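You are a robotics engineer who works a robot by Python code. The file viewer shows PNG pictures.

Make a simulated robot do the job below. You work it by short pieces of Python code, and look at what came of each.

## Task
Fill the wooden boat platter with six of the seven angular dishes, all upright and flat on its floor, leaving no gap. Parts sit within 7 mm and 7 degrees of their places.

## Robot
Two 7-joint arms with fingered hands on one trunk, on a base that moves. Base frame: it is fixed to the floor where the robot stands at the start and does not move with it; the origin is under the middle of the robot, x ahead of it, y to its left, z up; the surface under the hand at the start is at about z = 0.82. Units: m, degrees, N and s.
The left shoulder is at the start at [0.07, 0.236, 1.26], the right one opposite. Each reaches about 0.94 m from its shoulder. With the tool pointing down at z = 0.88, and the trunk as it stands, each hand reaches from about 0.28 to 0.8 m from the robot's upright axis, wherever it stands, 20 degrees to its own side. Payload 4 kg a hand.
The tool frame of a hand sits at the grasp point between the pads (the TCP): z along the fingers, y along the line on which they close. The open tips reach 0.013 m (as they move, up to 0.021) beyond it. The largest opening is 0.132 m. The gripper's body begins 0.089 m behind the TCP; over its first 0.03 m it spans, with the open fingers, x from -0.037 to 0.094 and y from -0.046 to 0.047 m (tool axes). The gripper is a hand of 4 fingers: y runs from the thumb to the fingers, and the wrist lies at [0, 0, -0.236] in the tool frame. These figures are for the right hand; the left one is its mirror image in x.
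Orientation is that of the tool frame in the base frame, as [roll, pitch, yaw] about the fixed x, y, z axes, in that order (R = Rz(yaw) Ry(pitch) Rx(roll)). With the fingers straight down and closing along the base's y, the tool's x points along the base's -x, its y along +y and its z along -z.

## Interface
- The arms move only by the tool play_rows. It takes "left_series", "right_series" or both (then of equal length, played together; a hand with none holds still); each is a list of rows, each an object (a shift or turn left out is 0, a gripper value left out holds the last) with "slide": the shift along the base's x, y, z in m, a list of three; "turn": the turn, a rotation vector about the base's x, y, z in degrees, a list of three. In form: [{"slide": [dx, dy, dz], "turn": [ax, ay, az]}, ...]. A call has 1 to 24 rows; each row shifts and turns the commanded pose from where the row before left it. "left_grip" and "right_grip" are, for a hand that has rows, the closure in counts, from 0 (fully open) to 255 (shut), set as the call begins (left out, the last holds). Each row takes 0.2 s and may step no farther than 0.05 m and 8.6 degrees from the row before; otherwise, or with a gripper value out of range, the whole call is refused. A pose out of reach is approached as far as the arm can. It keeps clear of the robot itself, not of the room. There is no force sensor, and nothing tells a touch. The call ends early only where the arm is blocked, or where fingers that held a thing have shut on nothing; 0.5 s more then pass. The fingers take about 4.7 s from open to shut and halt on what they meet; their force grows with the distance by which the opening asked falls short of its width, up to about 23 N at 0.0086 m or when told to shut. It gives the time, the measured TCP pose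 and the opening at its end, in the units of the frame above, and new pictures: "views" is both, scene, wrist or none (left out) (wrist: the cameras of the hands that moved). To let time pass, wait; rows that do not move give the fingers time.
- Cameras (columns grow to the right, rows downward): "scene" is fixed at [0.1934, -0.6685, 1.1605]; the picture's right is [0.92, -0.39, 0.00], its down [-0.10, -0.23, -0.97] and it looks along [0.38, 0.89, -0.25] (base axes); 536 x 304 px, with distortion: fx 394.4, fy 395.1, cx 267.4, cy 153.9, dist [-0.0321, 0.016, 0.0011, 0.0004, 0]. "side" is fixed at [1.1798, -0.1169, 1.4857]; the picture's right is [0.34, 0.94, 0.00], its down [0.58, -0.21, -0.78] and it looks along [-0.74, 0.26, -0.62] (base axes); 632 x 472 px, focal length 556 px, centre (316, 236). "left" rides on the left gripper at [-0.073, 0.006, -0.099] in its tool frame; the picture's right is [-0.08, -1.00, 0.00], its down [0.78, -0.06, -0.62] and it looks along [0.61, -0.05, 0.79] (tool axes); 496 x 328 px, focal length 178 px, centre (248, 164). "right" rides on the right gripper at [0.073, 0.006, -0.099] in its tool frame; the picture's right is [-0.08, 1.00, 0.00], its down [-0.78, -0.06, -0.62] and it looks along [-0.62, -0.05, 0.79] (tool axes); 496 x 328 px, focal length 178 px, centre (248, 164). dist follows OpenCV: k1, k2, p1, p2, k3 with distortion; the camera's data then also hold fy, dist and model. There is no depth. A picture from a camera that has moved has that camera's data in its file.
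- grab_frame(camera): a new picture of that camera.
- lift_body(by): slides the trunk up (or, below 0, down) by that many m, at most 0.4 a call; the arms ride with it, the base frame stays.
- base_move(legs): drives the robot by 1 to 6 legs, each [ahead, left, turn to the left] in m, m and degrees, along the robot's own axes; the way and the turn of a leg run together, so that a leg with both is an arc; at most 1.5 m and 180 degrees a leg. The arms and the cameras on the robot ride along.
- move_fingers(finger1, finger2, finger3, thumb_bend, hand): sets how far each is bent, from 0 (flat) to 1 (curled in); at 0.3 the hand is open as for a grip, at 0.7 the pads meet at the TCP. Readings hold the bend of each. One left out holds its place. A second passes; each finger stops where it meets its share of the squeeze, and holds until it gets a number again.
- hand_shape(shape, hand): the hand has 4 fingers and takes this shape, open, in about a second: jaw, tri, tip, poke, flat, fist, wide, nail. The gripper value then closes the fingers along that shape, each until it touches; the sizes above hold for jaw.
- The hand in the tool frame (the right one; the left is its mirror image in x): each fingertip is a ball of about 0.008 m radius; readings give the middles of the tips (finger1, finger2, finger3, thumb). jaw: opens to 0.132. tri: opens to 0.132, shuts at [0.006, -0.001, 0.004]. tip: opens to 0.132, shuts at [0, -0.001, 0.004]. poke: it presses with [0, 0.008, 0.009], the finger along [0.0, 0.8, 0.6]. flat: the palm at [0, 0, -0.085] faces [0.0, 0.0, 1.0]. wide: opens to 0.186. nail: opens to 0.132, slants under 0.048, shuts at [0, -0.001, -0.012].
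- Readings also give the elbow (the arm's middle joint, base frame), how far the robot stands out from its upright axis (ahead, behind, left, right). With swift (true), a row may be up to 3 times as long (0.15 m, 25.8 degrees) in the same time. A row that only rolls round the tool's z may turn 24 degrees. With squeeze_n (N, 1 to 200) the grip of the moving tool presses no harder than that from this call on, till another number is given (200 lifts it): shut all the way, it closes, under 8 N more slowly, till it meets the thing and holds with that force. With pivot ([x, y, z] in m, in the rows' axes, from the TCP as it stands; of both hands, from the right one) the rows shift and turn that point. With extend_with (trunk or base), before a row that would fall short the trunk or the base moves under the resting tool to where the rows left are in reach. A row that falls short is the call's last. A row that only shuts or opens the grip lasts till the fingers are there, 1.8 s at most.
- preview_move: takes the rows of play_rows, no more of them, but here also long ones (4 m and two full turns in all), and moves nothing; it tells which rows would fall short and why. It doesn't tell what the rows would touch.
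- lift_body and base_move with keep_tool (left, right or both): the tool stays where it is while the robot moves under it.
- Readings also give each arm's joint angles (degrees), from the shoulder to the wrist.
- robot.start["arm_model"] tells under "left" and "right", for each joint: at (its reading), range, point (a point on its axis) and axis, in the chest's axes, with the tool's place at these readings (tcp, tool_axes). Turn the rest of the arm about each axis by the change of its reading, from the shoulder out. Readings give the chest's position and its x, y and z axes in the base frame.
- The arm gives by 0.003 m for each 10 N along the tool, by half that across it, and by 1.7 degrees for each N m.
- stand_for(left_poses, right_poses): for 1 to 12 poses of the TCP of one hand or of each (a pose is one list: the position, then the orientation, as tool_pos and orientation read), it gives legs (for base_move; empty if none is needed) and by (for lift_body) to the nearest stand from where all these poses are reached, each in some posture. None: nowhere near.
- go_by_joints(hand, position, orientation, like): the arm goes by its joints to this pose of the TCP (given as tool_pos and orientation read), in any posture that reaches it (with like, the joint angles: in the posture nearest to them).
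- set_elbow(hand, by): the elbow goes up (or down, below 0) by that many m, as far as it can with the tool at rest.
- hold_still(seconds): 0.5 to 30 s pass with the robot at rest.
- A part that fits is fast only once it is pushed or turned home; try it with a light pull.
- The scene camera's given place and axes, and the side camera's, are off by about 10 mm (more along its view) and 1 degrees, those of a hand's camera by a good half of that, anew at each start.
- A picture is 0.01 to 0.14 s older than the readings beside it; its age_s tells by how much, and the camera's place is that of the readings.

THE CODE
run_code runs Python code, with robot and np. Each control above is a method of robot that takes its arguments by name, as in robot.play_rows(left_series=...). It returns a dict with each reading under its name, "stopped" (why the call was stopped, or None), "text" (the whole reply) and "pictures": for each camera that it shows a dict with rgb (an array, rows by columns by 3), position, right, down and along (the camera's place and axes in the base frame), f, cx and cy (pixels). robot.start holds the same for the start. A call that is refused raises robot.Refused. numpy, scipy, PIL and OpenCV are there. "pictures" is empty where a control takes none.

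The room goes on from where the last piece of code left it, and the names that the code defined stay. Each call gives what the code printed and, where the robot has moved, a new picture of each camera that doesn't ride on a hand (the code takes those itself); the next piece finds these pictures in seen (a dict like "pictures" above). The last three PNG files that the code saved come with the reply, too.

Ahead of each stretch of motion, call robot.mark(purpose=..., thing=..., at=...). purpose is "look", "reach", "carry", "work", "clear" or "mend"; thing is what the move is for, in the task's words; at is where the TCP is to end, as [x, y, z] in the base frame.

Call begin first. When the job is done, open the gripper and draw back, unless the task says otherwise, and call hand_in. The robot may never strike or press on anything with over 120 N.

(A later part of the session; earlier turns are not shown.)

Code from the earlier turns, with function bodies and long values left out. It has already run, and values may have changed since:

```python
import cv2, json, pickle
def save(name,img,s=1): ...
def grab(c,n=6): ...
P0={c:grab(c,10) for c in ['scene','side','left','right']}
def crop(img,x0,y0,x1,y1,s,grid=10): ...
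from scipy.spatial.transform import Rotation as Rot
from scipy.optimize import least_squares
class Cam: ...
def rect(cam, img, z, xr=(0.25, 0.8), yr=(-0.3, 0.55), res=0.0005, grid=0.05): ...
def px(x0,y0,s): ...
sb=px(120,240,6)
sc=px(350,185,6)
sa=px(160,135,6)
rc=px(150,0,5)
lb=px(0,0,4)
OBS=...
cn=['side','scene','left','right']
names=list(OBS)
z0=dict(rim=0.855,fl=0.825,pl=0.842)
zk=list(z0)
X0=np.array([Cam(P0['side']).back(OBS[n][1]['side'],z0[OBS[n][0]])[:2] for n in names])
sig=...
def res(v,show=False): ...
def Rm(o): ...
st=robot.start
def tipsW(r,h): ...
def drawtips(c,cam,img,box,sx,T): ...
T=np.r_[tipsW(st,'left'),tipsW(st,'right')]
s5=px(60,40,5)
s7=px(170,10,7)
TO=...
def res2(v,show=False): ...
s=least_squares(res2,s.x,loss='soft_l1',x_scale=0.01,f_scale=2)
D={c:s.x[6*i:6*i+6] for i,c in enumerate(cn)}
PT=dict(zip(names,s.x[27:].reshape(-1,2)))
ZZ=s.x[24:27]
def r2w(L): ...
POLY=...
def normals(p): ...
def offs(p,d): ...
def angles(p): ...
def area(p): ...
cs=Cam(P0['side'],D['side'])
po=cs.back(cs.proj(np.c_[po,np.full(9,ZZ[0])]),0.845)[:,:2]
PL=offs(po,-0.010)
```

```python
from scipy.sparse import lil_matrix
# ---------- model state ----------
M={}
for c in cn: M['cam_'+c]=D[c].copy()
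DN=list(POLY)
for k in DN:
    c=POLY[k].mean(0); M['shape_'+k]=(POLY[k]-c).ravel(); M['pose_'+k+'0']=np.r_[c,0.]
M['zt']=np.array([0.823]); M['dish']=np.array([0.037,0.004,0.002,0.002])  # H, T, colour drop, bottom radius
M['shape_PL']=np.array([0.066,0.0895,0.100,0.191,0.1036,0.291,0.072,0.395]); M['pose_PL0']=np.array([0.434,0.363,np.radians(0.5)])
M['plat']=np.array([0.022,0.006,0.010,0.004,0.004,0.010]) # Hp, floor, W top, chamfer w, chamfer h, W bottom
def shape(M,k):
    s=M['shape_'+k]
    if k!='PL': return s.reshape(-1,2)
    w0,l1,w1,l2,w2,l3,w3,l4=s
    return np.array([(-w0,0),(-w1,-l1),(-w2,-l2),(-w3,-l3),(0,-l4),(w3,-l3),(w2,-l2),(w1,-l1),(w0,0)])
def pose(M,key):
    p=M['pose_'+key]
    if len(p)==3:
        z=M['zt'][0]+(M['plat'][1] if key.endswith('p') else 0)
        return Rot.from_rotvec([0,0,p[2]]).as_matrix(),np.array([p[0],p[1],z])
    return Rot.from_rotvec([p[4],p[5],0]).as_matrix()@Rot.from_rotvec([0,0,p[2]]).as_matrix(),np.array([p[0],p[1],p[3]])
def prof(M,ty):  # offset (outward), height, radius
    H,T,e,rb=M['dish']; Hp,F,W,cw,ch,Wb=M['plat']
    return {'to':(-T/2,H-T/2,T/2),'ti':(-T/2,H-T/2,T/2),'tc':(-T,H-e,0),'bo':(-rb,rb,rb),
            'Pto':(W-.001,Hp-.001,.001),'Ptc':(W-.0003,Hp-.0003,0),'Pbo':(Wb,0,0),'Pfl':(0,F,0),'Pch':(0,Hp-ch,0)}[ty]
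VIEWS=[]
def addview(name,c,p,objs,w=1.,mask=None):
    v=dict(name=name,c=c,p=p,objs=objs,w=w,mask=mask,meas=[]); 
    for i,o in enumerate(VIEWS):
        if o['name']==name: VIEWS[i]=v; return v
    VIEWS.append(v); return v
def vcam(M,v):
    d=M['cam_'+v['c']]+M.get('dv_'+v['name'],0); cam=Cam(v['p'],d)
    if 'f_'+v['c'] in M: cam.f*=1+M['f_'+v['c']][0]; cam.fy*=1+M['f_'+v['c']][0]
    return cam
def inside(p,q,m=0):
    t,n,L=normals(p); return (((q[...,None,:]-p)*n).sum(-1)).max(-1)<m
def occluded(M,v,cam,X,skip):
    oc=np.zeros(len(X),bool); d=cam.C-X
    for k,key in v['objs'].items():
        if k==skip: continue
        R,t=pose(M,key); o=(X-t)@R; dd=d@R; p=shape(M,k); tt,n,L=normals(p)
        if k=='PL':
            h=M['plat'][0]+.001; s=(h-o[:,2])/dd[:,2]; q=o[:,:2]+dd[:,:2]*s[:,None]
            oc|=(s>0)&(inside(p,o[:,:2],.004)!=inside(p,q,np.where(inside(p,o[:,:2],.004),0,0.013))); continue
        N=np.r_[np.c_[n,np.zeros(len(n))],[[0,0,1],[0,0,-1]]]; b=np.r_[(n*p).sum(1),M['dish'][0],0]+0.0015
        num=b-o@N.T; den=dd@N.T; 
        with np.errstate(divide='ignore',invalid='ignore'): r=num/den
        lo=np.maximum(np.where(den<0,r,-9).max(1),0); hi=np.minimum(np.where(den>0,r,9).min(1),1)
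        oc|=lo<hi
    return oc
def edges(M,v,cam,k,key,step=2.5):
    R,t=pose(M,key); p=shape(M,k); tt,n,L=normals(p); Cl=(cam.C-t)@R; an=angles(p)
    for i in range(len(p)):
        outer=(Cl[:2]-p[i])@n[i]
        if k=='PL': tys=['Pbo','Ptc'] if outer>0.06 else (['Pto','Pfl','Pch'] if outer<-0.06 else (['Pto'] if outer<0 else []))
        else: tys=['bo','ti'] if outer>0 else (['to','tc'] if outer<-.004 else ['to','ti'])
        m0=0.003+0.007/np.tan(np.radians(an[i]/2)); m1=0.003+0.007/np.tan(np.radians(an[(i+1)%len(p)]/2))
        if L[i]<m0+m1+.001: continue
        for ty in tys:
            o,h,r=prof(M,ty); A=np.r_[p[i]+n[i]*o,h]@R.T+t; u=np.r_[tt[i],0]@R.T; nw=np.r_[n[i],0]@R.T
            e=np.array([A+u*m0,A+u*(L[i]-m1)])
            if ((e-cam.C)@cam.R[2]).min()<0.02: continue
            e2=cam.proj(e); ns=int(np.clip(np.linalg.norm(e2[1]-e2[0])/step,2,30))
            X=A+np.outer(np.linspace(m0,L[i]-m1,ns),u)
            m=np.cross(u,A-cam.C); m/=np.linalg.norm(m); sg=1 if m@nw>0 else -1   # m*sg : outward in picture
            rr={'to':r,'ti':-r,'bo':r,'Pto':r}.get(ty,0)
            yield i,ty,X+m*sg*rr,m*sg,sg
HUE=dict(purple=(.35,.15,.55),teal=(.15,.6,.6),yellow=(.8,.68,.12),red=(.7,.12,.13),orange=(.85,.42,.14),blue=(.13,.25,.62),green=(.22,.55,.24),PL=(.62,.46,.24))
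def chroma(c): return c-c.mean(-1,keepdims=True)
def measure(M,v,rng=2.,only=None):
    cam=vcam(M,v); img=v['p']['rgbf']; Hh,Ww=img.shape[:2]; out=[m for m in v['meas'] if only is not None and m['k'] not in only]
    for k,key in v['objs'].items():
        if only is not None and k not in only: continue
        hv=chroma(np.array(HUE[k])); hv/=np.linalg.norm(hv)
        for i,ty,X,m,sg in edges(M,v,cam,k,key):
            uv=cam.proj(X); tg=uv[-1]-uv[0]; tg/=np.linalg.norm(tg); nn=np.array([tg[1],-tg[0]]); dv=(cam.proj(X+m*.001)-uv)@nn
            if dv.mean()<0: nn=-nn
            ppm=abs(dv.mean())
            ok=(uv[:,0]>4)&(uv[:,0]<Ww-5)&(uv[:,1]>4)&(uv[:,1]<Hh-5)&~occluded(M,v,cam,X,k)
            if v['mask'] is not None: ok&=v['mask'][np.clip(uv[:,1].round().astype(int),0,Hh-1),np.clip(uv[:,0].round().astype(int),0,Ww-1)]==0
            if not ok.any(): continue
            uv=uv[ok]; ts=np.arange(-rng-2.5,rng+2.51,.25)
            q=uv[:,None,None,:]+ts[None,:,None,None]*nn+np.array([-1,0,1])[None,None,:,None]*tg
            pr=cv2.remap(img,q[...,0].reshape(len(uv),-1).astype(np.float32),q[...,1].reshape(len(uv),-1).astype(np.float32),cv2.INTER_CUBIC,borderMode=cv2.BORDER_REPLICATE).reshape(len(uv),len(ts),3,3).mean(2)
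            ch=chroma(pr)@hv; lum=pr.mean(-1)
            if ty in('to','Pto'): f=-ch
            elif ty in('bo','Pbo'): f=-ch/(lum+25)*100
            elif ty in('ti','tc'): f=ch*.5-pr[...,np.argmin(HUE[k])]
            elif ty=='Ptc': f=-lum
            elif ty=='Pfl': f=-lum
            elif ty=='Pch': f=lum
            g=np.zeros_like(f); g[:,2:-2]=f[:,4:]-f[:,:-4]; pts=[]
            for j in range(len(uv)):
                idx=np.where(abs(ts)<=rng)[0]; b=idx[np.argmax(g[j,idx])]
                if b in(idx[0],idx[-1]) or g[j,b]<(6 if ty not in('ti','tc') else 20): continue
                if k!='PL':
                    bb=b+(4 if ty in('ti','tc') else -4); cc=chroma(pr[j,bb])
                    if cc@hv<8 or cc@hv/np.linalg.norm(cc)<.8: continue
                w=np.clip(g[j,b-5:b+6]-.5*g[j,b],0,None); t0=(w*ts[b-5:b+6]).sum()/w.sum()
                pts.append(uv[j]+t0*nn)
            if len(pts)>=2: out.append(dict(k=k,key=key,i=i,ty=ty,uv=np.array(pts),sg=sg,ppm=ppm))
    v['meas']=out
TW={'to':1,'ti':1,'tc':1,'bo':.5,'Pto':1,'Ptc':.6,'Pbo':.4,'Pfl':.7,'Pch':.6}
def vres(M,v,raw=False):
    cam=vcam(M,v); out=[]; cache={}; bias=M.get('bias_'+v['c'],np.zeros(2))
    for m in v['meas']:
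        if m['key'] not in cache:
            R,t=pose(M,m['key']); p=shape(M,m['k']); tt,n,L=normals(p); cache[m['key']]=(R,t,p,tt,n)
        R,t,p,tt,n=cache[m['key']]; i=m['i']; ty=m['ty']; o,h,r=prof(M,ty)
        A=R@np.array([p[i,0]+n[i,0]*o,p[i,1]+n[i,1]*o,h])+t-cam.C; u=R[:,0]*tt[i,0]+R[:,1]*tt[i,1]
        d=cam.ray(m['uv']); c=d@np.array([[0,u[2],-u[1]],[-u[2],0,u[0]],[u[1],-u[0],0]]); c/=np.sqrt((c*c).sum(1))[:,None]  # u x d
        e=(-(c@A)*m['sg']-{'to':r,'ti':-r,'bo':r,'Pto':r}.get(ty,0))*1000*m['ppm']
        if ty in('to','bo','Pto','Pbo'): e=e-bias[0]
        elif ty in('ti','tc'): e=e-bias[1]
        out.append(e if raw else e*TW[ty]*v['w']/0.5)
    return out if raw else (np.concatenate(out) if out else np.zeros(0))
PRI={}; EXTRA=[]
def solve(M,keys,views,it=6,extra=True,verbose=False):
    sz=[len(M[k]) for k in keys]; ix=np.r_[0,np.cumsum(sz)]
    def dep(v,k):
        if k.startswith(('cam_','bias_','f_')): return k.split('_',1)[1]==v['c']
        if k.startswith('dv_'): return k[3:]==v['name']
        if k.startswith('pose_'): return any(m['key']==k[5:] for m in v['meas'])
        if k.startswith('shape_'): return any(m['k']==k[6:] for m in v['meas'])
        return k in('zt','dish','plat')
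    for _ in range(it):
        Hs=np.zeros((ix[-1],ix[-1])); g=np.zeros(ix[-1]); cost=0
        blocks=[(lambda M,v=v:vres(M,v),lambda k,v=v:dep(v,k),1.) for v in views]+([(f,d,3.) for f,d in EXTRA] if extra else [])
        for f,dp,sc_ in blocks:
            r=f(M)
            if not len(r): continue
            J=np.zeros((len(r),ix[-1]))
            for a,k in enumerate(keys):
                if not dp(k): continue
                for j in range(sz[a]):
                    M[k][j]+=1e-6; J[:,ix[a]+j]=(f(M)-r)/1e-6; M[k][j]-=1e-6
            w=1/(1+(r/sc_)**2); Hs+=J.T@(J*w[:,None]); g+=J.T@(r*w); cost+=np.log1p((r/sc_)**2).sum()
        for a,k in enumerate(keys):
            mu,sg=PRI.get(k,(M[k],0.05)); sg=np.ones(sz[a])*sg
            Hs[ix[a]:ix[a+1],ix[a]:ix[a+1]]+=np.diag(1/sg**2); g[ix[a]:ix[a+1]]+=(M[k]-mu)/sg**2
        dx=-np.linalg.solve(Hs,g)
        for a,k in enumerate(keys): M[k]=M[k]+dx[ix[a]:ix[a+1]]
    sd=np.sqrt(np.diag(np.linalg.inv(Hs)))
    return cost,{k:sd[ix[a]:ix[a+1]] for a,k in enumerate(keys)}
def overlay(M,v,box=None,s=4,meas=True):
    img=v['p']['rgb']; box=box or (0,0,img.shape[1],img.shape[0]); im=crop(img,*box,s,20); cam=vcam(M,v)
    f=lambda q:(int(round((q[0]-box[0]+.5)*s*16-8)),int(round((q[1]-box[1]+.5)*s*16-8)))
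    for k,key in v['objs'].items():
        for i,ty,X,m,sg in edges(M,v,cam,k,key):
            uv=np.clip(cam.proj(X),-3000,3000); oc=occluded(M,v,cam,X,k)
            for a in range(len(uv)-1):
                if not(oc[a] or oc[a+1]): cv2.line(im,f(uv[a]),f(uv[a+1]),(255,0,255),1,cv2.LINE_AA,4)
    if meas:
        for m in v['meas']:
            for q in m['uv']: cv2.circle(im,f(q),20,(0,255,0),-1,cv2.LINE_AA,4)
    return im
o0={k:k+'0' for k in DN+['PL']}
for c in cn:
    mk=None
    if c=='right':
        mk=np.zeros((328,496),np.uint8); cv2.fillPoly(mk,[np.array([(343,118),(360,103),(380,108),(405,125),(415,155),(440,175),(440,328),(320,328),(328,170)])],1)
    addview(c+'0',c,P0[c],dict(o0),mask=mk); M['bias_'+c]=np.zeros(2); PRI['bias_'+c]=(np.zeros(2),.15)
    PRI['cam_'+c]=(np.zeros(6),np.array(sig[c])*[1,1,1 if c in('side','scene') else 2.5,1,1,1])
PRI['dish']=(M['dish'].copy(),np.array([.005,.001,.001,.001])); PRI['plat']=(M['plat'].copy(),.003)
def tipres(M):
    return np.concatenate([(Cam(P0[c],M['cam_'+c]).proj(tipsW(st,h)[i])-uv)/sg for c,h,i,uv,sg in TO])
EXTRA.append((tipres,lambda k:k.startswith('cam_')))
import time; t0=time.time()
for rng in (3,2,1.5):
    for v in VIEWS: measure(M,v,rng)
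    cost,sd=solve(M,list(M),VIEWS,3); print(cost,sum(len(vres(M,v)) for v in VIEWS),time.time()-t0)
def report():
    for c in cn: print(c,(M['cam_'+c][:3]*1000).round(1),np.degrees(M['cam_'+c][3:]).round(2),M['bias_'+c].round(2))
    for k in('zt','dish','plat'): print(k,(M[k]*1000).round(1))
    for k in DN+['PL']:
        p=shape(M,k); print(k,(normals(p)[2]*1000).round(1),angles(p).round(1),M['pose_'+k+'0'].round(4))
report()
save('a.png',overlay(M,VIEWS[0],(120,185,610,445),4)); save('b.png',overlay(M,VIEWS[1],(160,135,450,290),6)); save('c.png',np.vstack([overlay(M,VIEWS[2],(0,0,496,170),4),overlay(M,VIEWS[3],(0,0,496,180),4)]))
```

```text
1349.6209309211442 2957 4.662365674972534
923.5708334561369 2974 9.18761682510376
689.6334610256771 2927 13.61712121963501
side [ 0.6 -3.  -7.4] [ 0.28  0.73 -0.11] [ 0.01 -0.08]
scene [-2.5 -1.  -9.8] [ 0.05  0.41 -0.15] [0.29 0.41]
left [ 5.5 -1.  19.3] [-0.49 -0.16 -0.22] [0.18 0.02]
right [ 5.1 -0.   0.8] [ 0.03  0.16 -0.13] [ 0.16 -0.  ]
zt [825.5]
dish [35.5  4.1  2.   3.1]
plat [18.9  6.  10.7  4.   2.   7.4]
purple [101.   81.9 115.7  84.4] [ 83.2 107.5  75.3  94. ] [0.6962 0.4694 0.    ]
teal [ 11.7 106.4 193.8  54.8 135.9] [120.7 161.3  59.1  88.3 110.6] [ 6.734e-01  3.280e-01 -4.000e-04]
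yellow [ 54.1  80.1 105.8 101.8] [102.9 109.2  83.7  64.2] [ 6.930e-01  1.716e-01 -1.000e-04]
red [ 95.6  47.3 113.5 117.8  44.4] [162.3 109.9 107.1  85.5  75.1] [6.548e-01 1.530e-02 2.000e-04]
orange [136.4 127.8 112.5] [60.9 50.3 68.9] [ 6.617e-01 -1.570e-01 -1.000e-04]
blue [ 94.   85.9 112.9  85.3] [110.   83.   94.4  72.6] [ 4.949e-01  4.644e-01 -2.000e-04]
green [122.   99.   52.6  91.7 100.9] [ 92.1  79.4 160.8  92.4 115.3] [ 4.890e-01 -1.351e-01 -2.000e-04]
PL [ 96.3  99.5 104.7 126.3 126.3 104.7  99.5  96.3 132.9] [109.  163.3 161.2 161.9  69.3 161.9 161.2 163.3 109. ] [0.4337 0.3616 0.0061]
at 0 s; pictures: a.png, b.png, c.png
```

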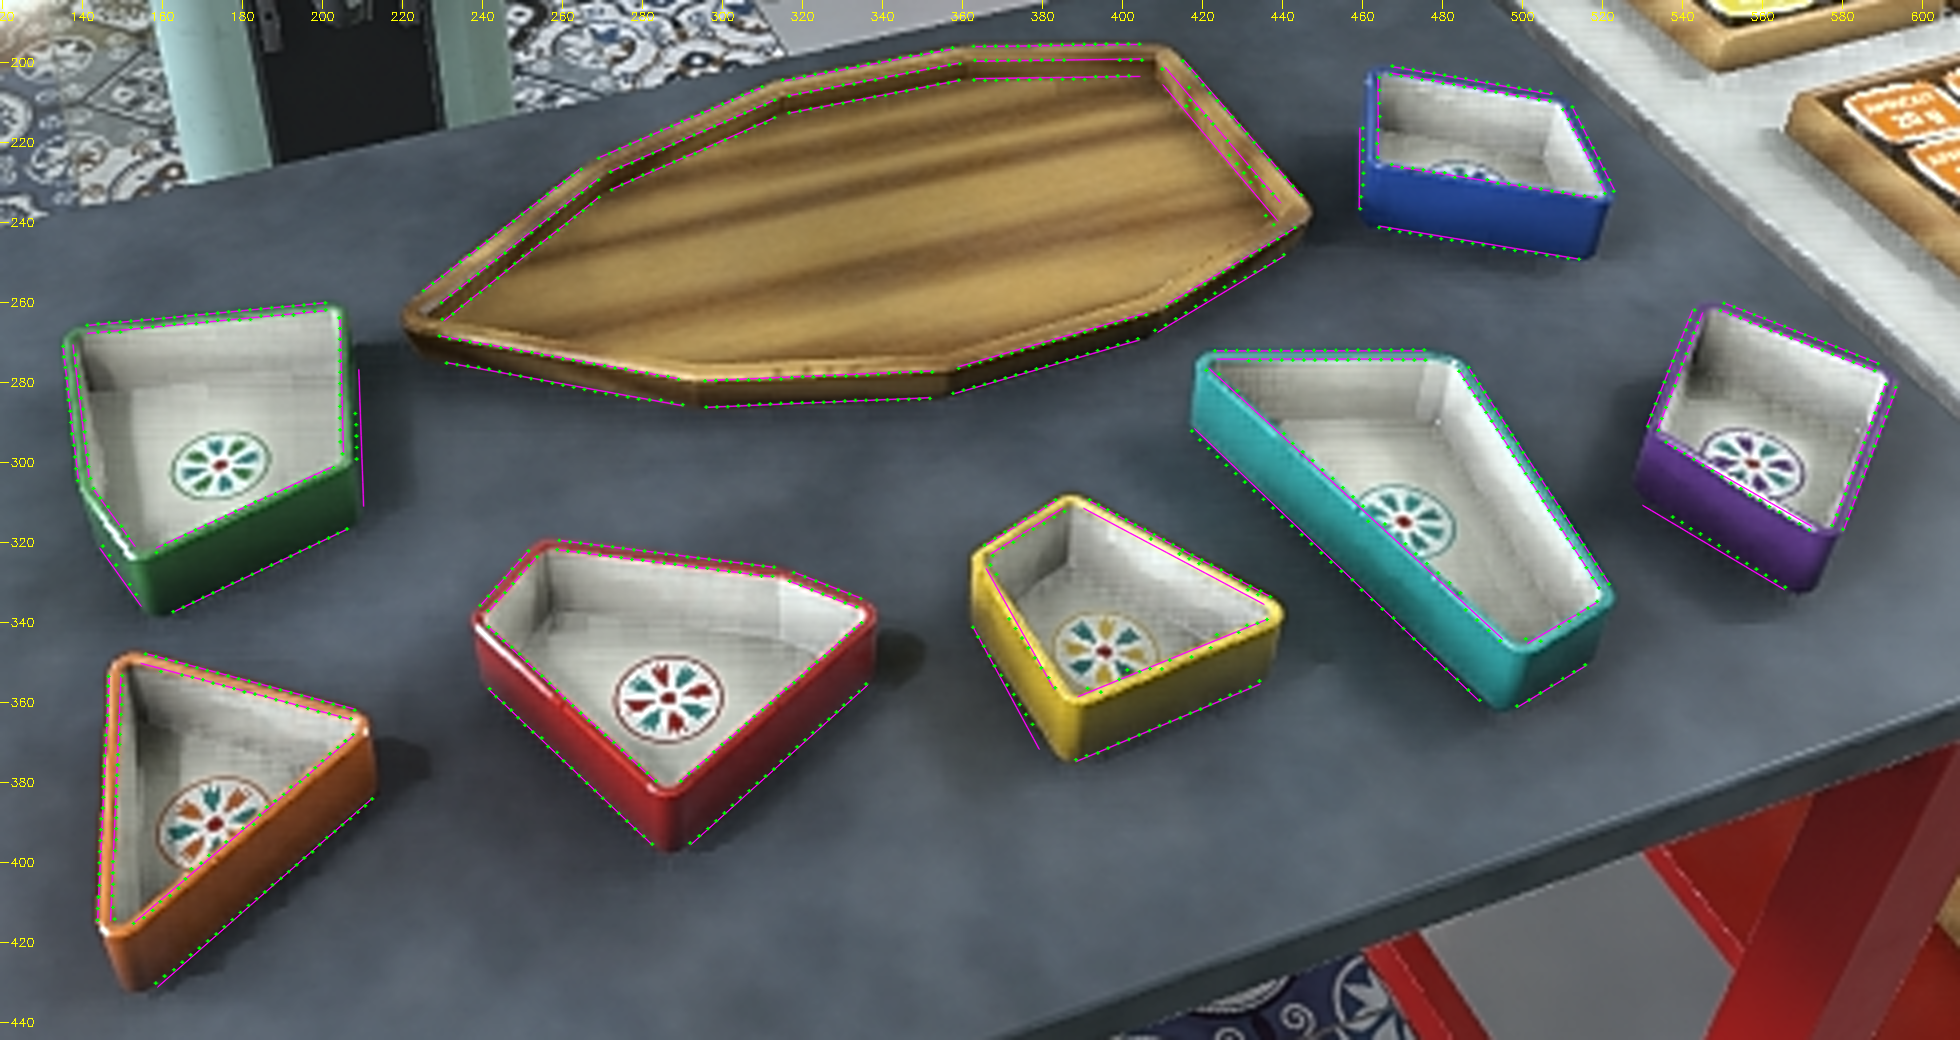

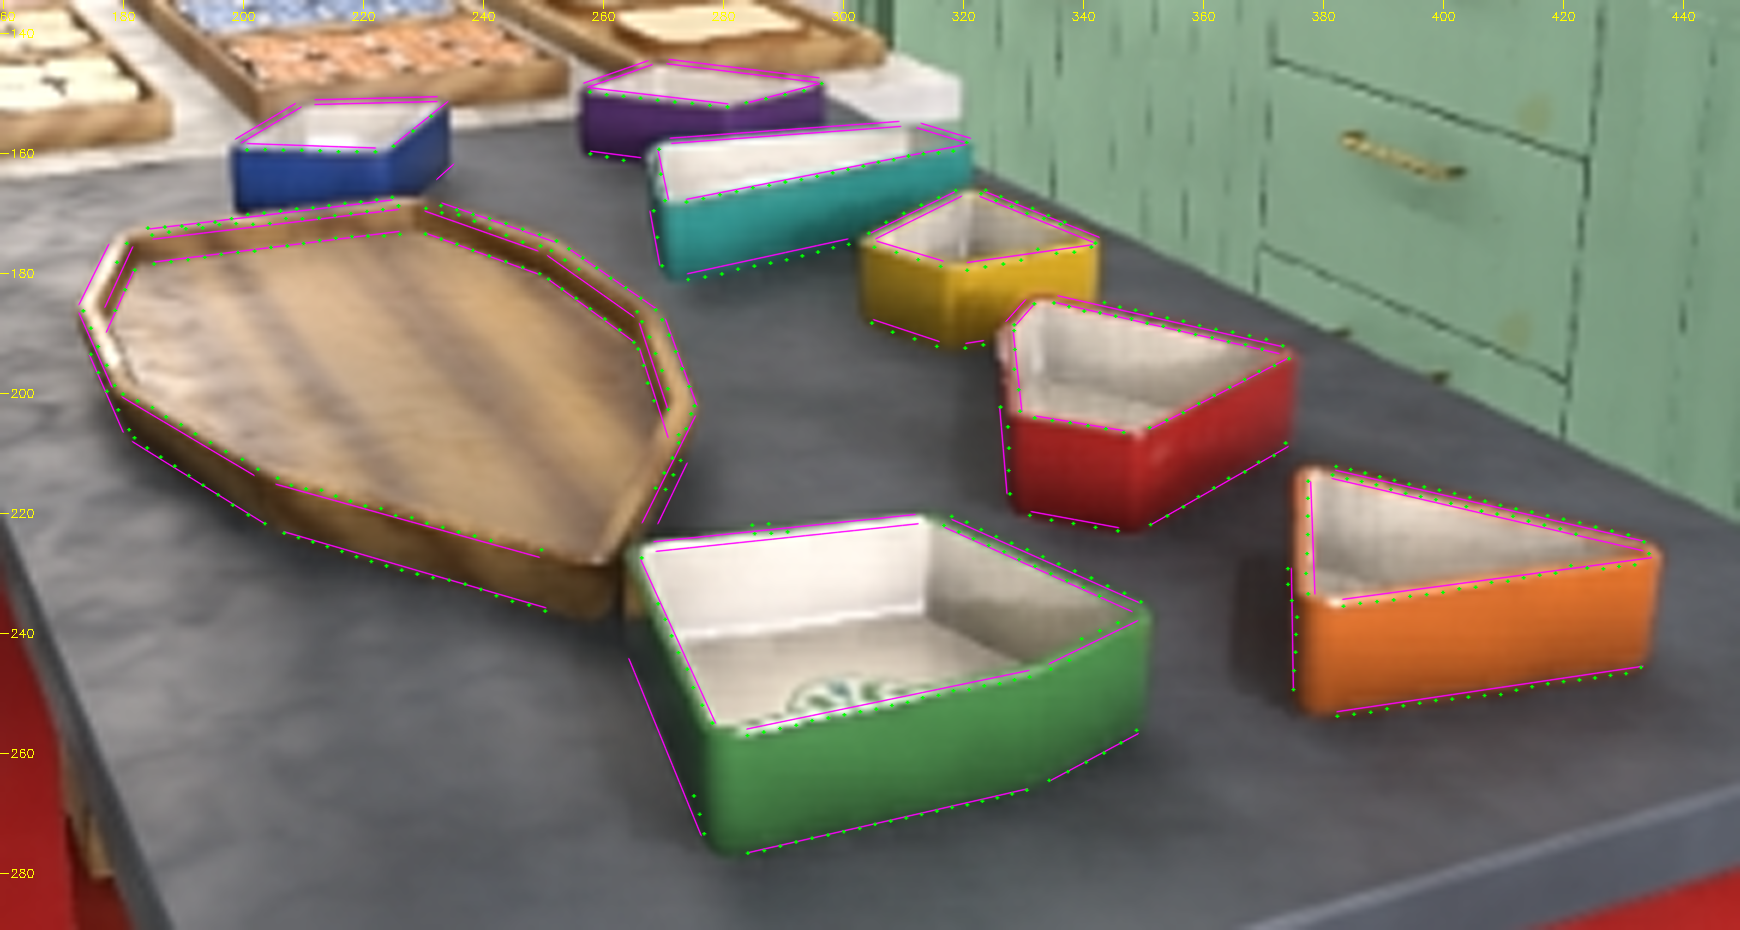

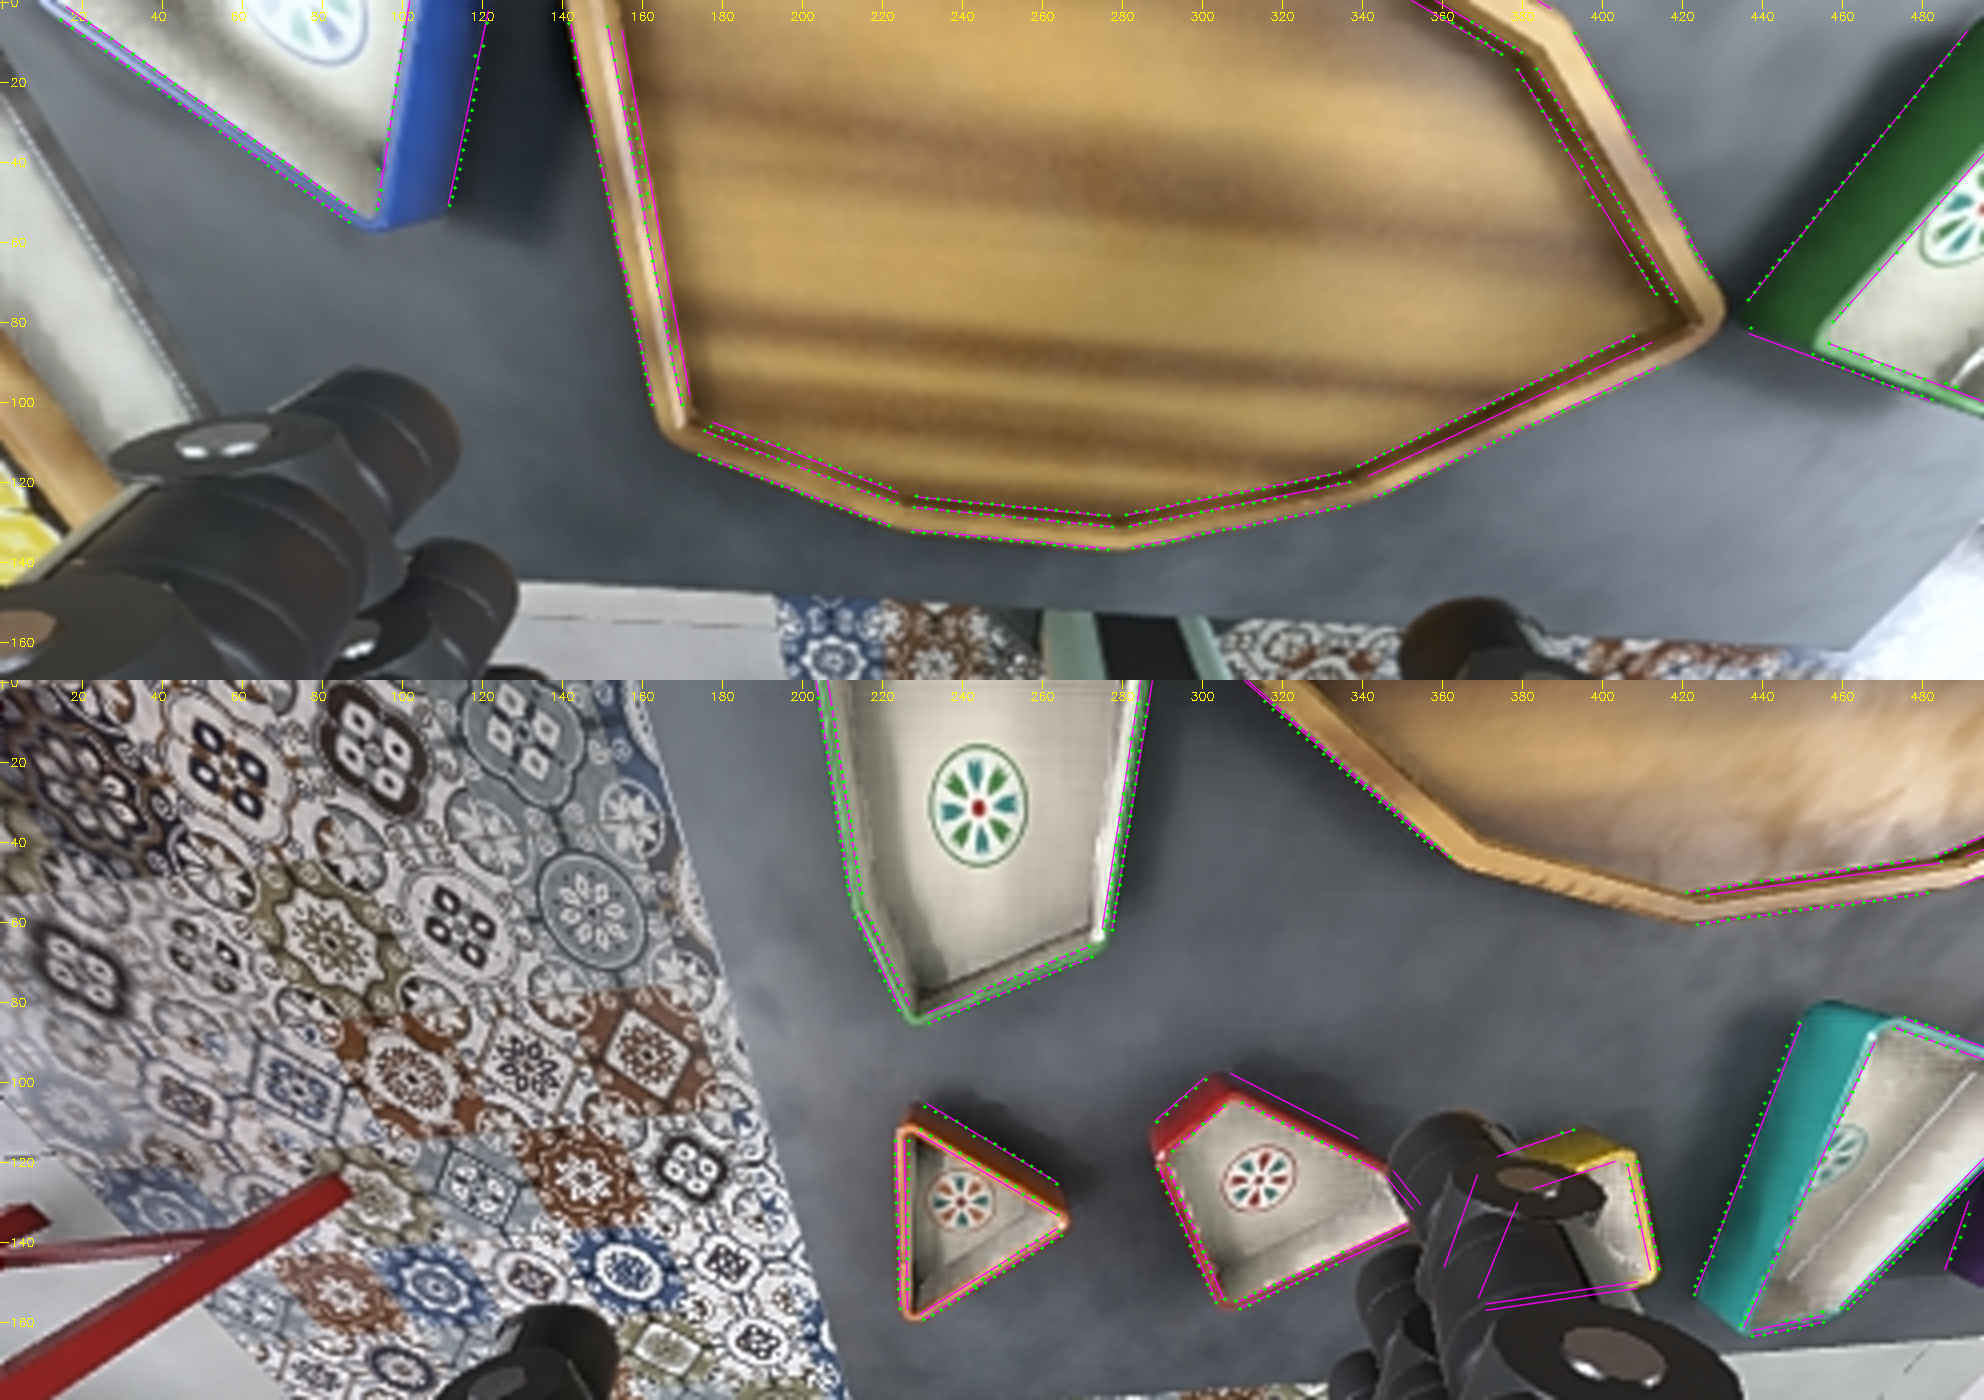

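```python
M['dish']=np.r_[M['dish'][:4],0.001]; PRI['dish']=(np.array([.036,.004,.002,.002,.001]),np.array([.005,.001,.001,.001,.002]))
M['plat']=np.r_[M['plat'][:6],0.001]; PRI['plat']=(M['plat'].copy(),.003)
def prof(M,ty):
    H,T,e,rb,tp=M['dish']; Hp,F,W,cw,ch,Wb,fl=M['plat']
    return {'to':(-T/2,H-T/2,T/2),'ti':(-T/2,H-T/2,T/2),'tc':(-T,H-e,0),'bo':(-rb-tp,rb,rb),
            'Pto':(W-.001,Hp-.001,.001),'Ptc':(W-.0003,Hp-.0003,0),'Pbo':(Wb,0,0),'Pfl':(0,F,0),'Pch':(fl,Hp-ch,0)}[ty]
def measure(M,v,rng=2.,only=None):
    cam=vcam(M,v); img=v['p']['rgbf']; Hh,Ww=img.shape[:2]; out=[m for m in v['meas'] if only is not None and m['k'] not in only]
    for k,key in v['objs'].items():
        if only is not None and k not in only: continue
        hv=chroma(np.array(HUE[k])); hv/=np.linalg.norm(hv)
        for i,ty,X,m,sg in edges(M,v,cam,k,key):
            uv=cam.proj(X); tg=uv[-1]-uv[0]; tg/=np.linalg.norm(tg); nn=np.array([tg[1],-tg[0]]); dv=(cam.proj(X+m*.001)-uv)@nn
            if dv.mean()<0: nn=-nn
            ok=(uv[:,0]>4)&(uv[:,0]<Ww-5)&(uv[:,1]>4)&(uv[:,1]<Hh-5)&~occluded(M,v,cam,X,k)
            if v['mask'] is not None: ok&=v['mask'][np.clip(uv[:,1].round().astype(int),0,Hh-1),np.clip(uv[:,0].round().astype(int),0,Ww-1)]==0
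            if ok.sum()<2: continue
            ppm=abs(dv[ok].mean()); uv=uv[ok]; ts=np.arange(-rng-2.5,rng+2.51,.25)
            q=uv[:,None,None,:]+ts[None,:,None,None]*nn+np.array([-1,0,1])[None,None,:,None]*tg
            pr=cv2.remap(img,q[...,0].reshape(len(uv),-1).astype(np.float32),q[...,1].reshape(len(uv),-1).astype(np.float32),cv2.INTER_CUBIC,borderMode=cv2.BORDER_REPLICATE).reshape(len(uv),len(ts),3,3).mean(2)
            ch=chroma(pr)@hv; lum=pr@np.array([.299,.587,.114])
            if ty in('to','Pto'): f=-ch
            elif ty in('bo','Pbo'): f=-ch
            elif ty in('ti','tc'): f=ch*.5-pr[...,np.argmin(HUE[k])]
            elif ty in('Ptc','Pfl'): f=-lum
            elif ty=='Pch': f=lum
            g=np.zeros_like(f); g[:,2:-2]=f[:,4:]-f[:,:-4]; gl=np.zeros_like(f); gl[:,2:-2]=lum[:,4:]-lum[:,:-4]; pts=[]; ws=[]
            idx=np.where(abs(ts)<=rng)[0]
            for j in range(len(uv)):
                b=idx[np.argmax(g[j,idx])]
                if b in(idx[0],idx[-1]) or g[j,b]<(5 if ty not in('ti','tc') else 18): continue
                if k!='PL':
                    bb=b+(4 if ty in('ti','tc') else -4); cc=chroma(pr[j,bb])
                    if cc@hv<8 or cc@hv/np.linalg.norm(cc)<.8: continue
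                G=g[j]; wt=1.
                if ty not in('Ptc','Pfl','Pch'):
                    s_=np.sign(gl[j,b-2:b+3].sum()); b2=b-3+np.argmax(s_*gl[j,b-3:b+4])
                    if s_*gl[j,b2]>14 and abs(b2-b)<3: G=s_*gl[j]; b=b2
                    else: wt=.25
                w=np.clip(G[b-4:b+5]-.5*G[b],0,None); t0=(w*ts[b-4:b+5]).sum()/w.sum()
                pts.append(uv[j]+t0*nn); ws.append(wt)
            if len(pts)>=2: out.append(dict(k=k,key=key,i=i,ty=ty,uv=np.array(pts),sg=sg,ppm=ppm,w=np.array(ws)))
    v['meas']=out
_vres=vres
def vres(M,v,raw=False):
    r=_vres(M,v,True)
    if raw: return r
    return np.concatenate([e*m['w']*TW[m['ty']]*v['w']/0.5 for e,m in zip(r,v['meas'])]) if r else np.zeros(0)
VIEWS[1]['w']=.6
for rng in (2,1.5,1.5):
    for v in VIEWS: measure(M,v,rng)
    cost,sd=solve(M,list(M),VIEWS,3); print(cost,sum(len(vres(M,v)) for v in VIEWS))
report()
# tiling
WALL=dict(orange={1:3,2:4},teal={0:4,1:5,3:2},green={1:1,2:2},yellow={0:6},red={4:6,0:7,1:8},blue={3:8,0:0})
ADJ=[('orange',0,'teal',4),('green',3,'teal',2),('yellow',3,'teal',2),('green',4,'yellow',2),('yellow',1,'red',3),('blue',1,'green',0),('blue',2,'red',2),('red',3,'green',0)]
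USE=list(WALL)
def R2(a): return np.array([[np.cos(a),-np.sin(a)],[np.sin(a),np.cos(a)]])
def layout(M,show=False,gw=None):
    pl=shape(M,'PL'); tp,npl,_=normals(pl); x0=[]
    for k in USE:
        p=shape(M,k); t,n,L=normals(p); i=max(WALL[k],key=lambda i:L[i]); j=WALL[k][i]
        a=np.arctan2(tp[j,1],tp[j,0])-np.arctan2(t[i,1],t[i,0]); x0+=[*((pl[j]+pl[(j+1)%9])/2-R2(a)@(p[i]+t[i]*L[i]/2)),(a+np.pi)%(2*np.pi)-np.pi]
    def f(x,pr=False):
        Q={k:shape(M,k)@R2(x[3*a+2]).T+x[3*a:3*a+2] for a,k in enumerate(USE)}; r=[]
        for k in USE:
            p=Q[k]; L=normals(p)[2]
            for i,j in WALL[k].items():
                gp=-(p[[i,(i+1)%len(p)]]-pl[j])@npl[j]; r+=list((gp-(x[-2] if gw is None else gw))*min(1,L[i]/.08))
                if pr: print(k,i,'wall',j,(gp*1000).round(1))
        for a,i,b,j in ADJ:
            p,q=Q[a],Q[b]; t,n,L=normals(q); e=p[[i,(i+1)%len(p)]]; s_=(e-q[j])@t[j]; gp=(e-q[j])@n[j]; sc_=np.clip(s_,0,L[j]); gp=gp[0]+(gp[1]-gp[0])*(sc_-s_[0])/(s_[1]-s_[0]); r+=list(gp-x[-1])
            if pr: print(a,i,b,j,(gp*1000).round(1))
        return np.array(r)*1000
    s=least_squares(f,np.r_[x0,.002,.002],x_scale=.01)
    if show: f(s.x,True); print('gaps',s.x[-2:]*1000)
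    return {k:s.x[3*a:3*a+3] for a,k in enumerate(USE)}
LAY=layout(M,True)
def target(M,k,plkey='PL0'):
    p=M['pose_'+plkey]; return np.r_[R2(p[2])@LAY[k][:2]+p[:2],LAY[k][2]+p[2]]
def wpoly(k,ps): return shape(M,k)@R2(ps[2]).T+ps[:2]
im=rect(vcam(M,VIEWS[0]),P0['side']['rgb'],M['zt'][0]+M['dish'][0]-.002)
def w2r(p): return np.c_[(0.55-p[:,1])/.0005,(0.8-p[:,0])/.0005].round().astype(np.int32)
cv2.polylines(im,[w2r(wpoly('PL',M['pose_PL0']))],True,(255,255,255),1)
for k in USE:
    for ps in (M['pose_'+k+'0'],target(M,k)):
        p=wpoly(k,ps); cv2.polylines(im,[w2r(p)],True,tuple(int(min(255,330*c)) for c in HUE[k]),2)
        t,n,L=normals(p)
        for i,q in enumerate(w2r(p+t*L[:,None]/2-n*.012)): cv2.putText(im,str(i),tuple(int(a) for a in q),cv2.FONT_HERSHEY_SIMPLEX,.6,(0,0,0),2)
    print(k,target(M,k)[:2].round(4),np.degrees(target(M,k)[2]).round(1))
save('a.png',im)
```

```text
717.8031181855748 2965
467.46604613459266 2900
433.2792833662552 2886
side [ 0.9 -2.9 -8. ] [ 0.27  0.75 -0.07] [ 0.01 -0.13]
scene [ -2.   -1.9 -12. ] [ 0.12  0.44 -0.13] [0.03 0.41]
left [ 5.1 -1.7 19.3] [-0.31 -0.26 -0.15] [ 0.05 -0.15]
right [ 5.2 -0.9  0.2] [ 0.23  0.2  -0.04] [0.13 0.19]
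zt [823.3]
dish [36.6  4.2  0.7  0.8  2.1]
plat [20.7  7.7 10.6  4.   1.8  6.1 -0.2]
purple [ 99.6  82.7 118.6  85.6] [ 82.7 111.   72.7  93.6] [ 0.6962  0.4695 -0.    ]
teal [ 10.9 106.2 192.9  52.2 135.5] [121.4 160.6  58.5  88.6 110.9] [ 6.732e-01  3.290e-01 -2.000e-04]
yellow [ 56.8  79.4 104.3 101.9] [102.6 106.5  86.3  64.5] [0.6928 0.1711 0.    ]
red [ 95.1  47.  114.  117.8  44.5] [162.5 111.2 105.9  85.6  74.8] [6.546e-01 1.540e-02 2.000e-04]
orange [136.2 126.8 112.1] [60.5 50.3 69.2] [ 6.616e-01 -1.572e-01 -1.000e-04]
blue [ 93.9  84.3 113.4  84.4] [110.2  83.4  94.4  72.1] [ 4.942e-01  4.650e-01 -1.000e-04]
green [121.7  99.   52.4  92.1 100. ] [ 92.5  79.3 160.7  92.4 115.1] [ 4.889e-01 -1.353e-01 -2.000e-04]
PL [ 96.9  98.7 104.8 126.9 126.9 104.8  98.7  96.9 133.9] [108.7 163.5 161.2 162.   69.1 162.  161.2 163.5 108.7] [0.4334 0.3617 0.0065]
orange 1 wall 3 [1.6 1.7]
orange 2 wall 4 [1.6 1.6]
teal 0 wall 4 [1.5 1.1]
teal 1 wall 5 [1.8 1. ]
teal 3 wall 2 [1.5 0.8]
green 1 wall 1 [1.5 1.3]
green 2 wall 2 [1.7 2.1]
yellow 0 wall 6 [1.5 1.6]
red 4 wall 6 [1.3 1.1]
red 0 wall 7 [1.  2.1]
red 1 wall 8 [1.9 0.4]
blue 3 wall 8 [1.3 2.2]
blue 0 wall 0 [2.1 0.7]
orange 0 teal 4 [-0.8 -0.9]
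green 3 teal 2 [-0.5 -0.2]
yellow 3 teal 2 [-2.1 -1.1]
green 4 yellow 2 [-1.3 -1.2]
yellow 1 red 3 [-0.9 -2.2]
blue 1 green 0 [-0.8 -0.7]
blue 2 red 2 [-1.4 -0.7]
red 3 green 0 [-0.5 -0.7]
gaps [ 1.5059641 -0.9789233]
orange [0.4332 0.0352] -177.0
teal [0.4507 0.0995] -177.1
green [0.383  0.1912] -91.0
yellow [0.4902 0.1965] 163.3
red [0.4864 0.2944] -131.2
blue [0.3936 0.3105] 18.5
at 0 s; pictures: a.png
```

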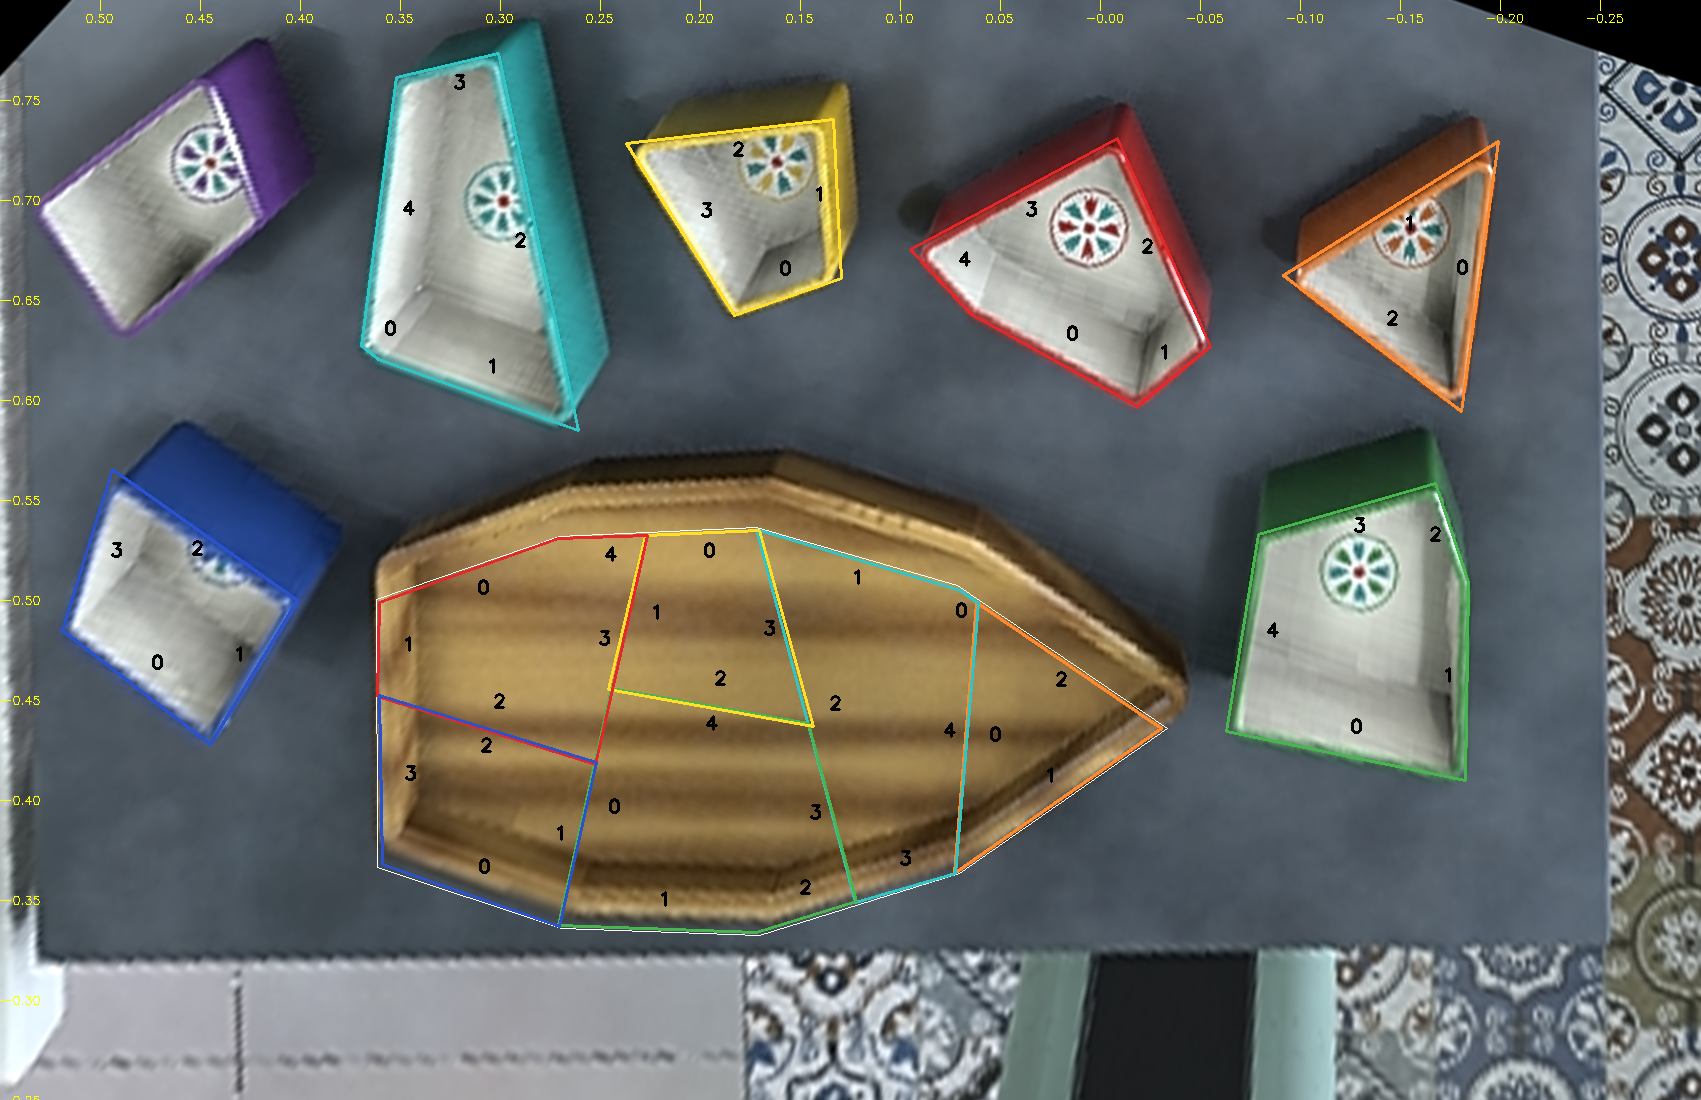

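```python
def centroid(p):
    q=np.roll(p,-1,0); c=p[:,0]*q[:,1]-p[:,1]*q[:,0]; return ((p+q)*c[:,None]).sum(0)/(3*c.sum())
def com(p):
    t,n,L=normals(p); return .45*centroid(p)+.55*((p+t*L[:,None]/2)*L[:,None]).sum(0)/L.sum()
def grasp(k,i,ps,fin,ds=0):
    p=wpoly(k,ps); t,n,L=normals(p); s_=(com(p)-p[i])@t[i]+ds
    g=p[i]+t[i]*s_-n[i]*M['dish'][1]/2; psi=(np.degrees(np.arctan2(n[i,1],n[i,0]))+(180 if fin else 0))%360
    return g,psi,s_,L[i],-(com(p)-p[i])@n[i]
RD=Rm([180,0,180])
def Rpsi(psi,lean=0,pitch=0): return Rot.from_euler('z',psi-90,degrees=True).as_matrix()@RD@Rot.from_euler('xy',[lean,pitch],degrees=True).as_matrix()
G=dict(orange=(0,True),teal=(2,True),green=(1,False),yellow=(1,False),red=(0,False),blue=(0,False))
for k,(i,fin) in G.items():
    a=grasp(k,i,M['pose_'+k+'0'],fin); b=grasp(k,i,target(M,k),fin); print(k,a[0].round(3),round(a[1]),b[0].round(3),round(b[1]),np.round(a[2:],3))
def prev(h,wps,p0=None,psi0=90):
    p=np.array(st[h+'_tool_pos'] if p0 is None else p0); rows=[]
    for q,psi in wps:
        n=int(abs(psi-psi0)//170)+1
        rows+=[dict(slide=((np.array(q)-p)/n).tolist(),turn=[0,0,(psi-psi0)/n])]*n; p=np.array(q); psi0=psi
    r=robot.preview_move(**{h+'_series':rows}); print(h,len(rows),r['text'])
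def seq(k,d0=0,d1=0):
    i,fin=G[k]; a=grasp(k,i,M['pose_'+k+'0'],fin); b=grasp(k,i,target(M,k),fin)
    return [([*a[0],.92],a[1]+d0),([*a[0],.854],a[1]+d0),([*a[0],.92],a[1]+d0),([*b[0],.92],b[1]+d1),([*b[0],.86],b[1]+d1),([*b[0],.92],b[1]+d1)]
prev('right',seq('orange')+seq('green')+seq('red'))
prev('left',seq('teal')+seq('yellow')+seq('blue'))
prev('left',seq('teal')+seq('yellow')+seq('red'))
```

```text
orange [ 0.659 -0.187] 82 [0.434 0.065] 265 [0.065 0.136 0.032]
teal [0.683 0.284] 102 [0.439 0.144] 285 [0.1   0.193 0.036]
green [ 0.48  -0.181] 269 [0.337 0.201] 178 [0.07  0.099 0.053]
yellow [0.7   0.134] 273 [0.494 0.234] 76 [0.039 0.079 0.043]
red [0.627 0.032] 151 [0.517 0.304] 20 [0.036 0.095 0.042]
blue [0.464 0.489] 142 [0.358 0.323] 161 [0.037 0.094 0.042]
right 19 right hand would fall short: row 14, 15, 16, 17, 18, 19 (row 14: the arm would meet the other arm; short by 0.315 m and 25.0 degrees; no clear posture reaches the last pose from here; it does with the base 0.0 m ahead and 0.2 to the left; with extend_with the robot looks for a place from which the rows are in reach)
right fingertips at the last pose, as now bent (base frame): [[0.576, 0.35, 0.915], [0.584, 0.328, 0.915], [0.592, 0.307, 0.915], [0.444, 0.278, 0.916]]
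left 20 every row is in reach
left fingertips at the last pose, as now bent (base frame): [[0.294, 0.37, 0.916], [0.286, 0.348, 0.916], [0.279, 0.327, 0.916], [0.428, 0.299, 0.917]]
left 20 left hand would fall short: row 18, 19, 20 (row 18: joint 3, 7 at its end (1 is at the shoulder); short by 0.031 m and 14.0 degrees; another posture of the arm reaches the last pose; with extend_with the robot looks for a place from which the rows are in reach)
left fingertips at the last pose, as now bent (base frame): [[0.593, 0.308, 0.916], [0.585, 0.33, 0.916], [0.577, 0.351, 0.916], [0.444, 0.279, 0.917]]
at 0 s; pictures: scene, side
```

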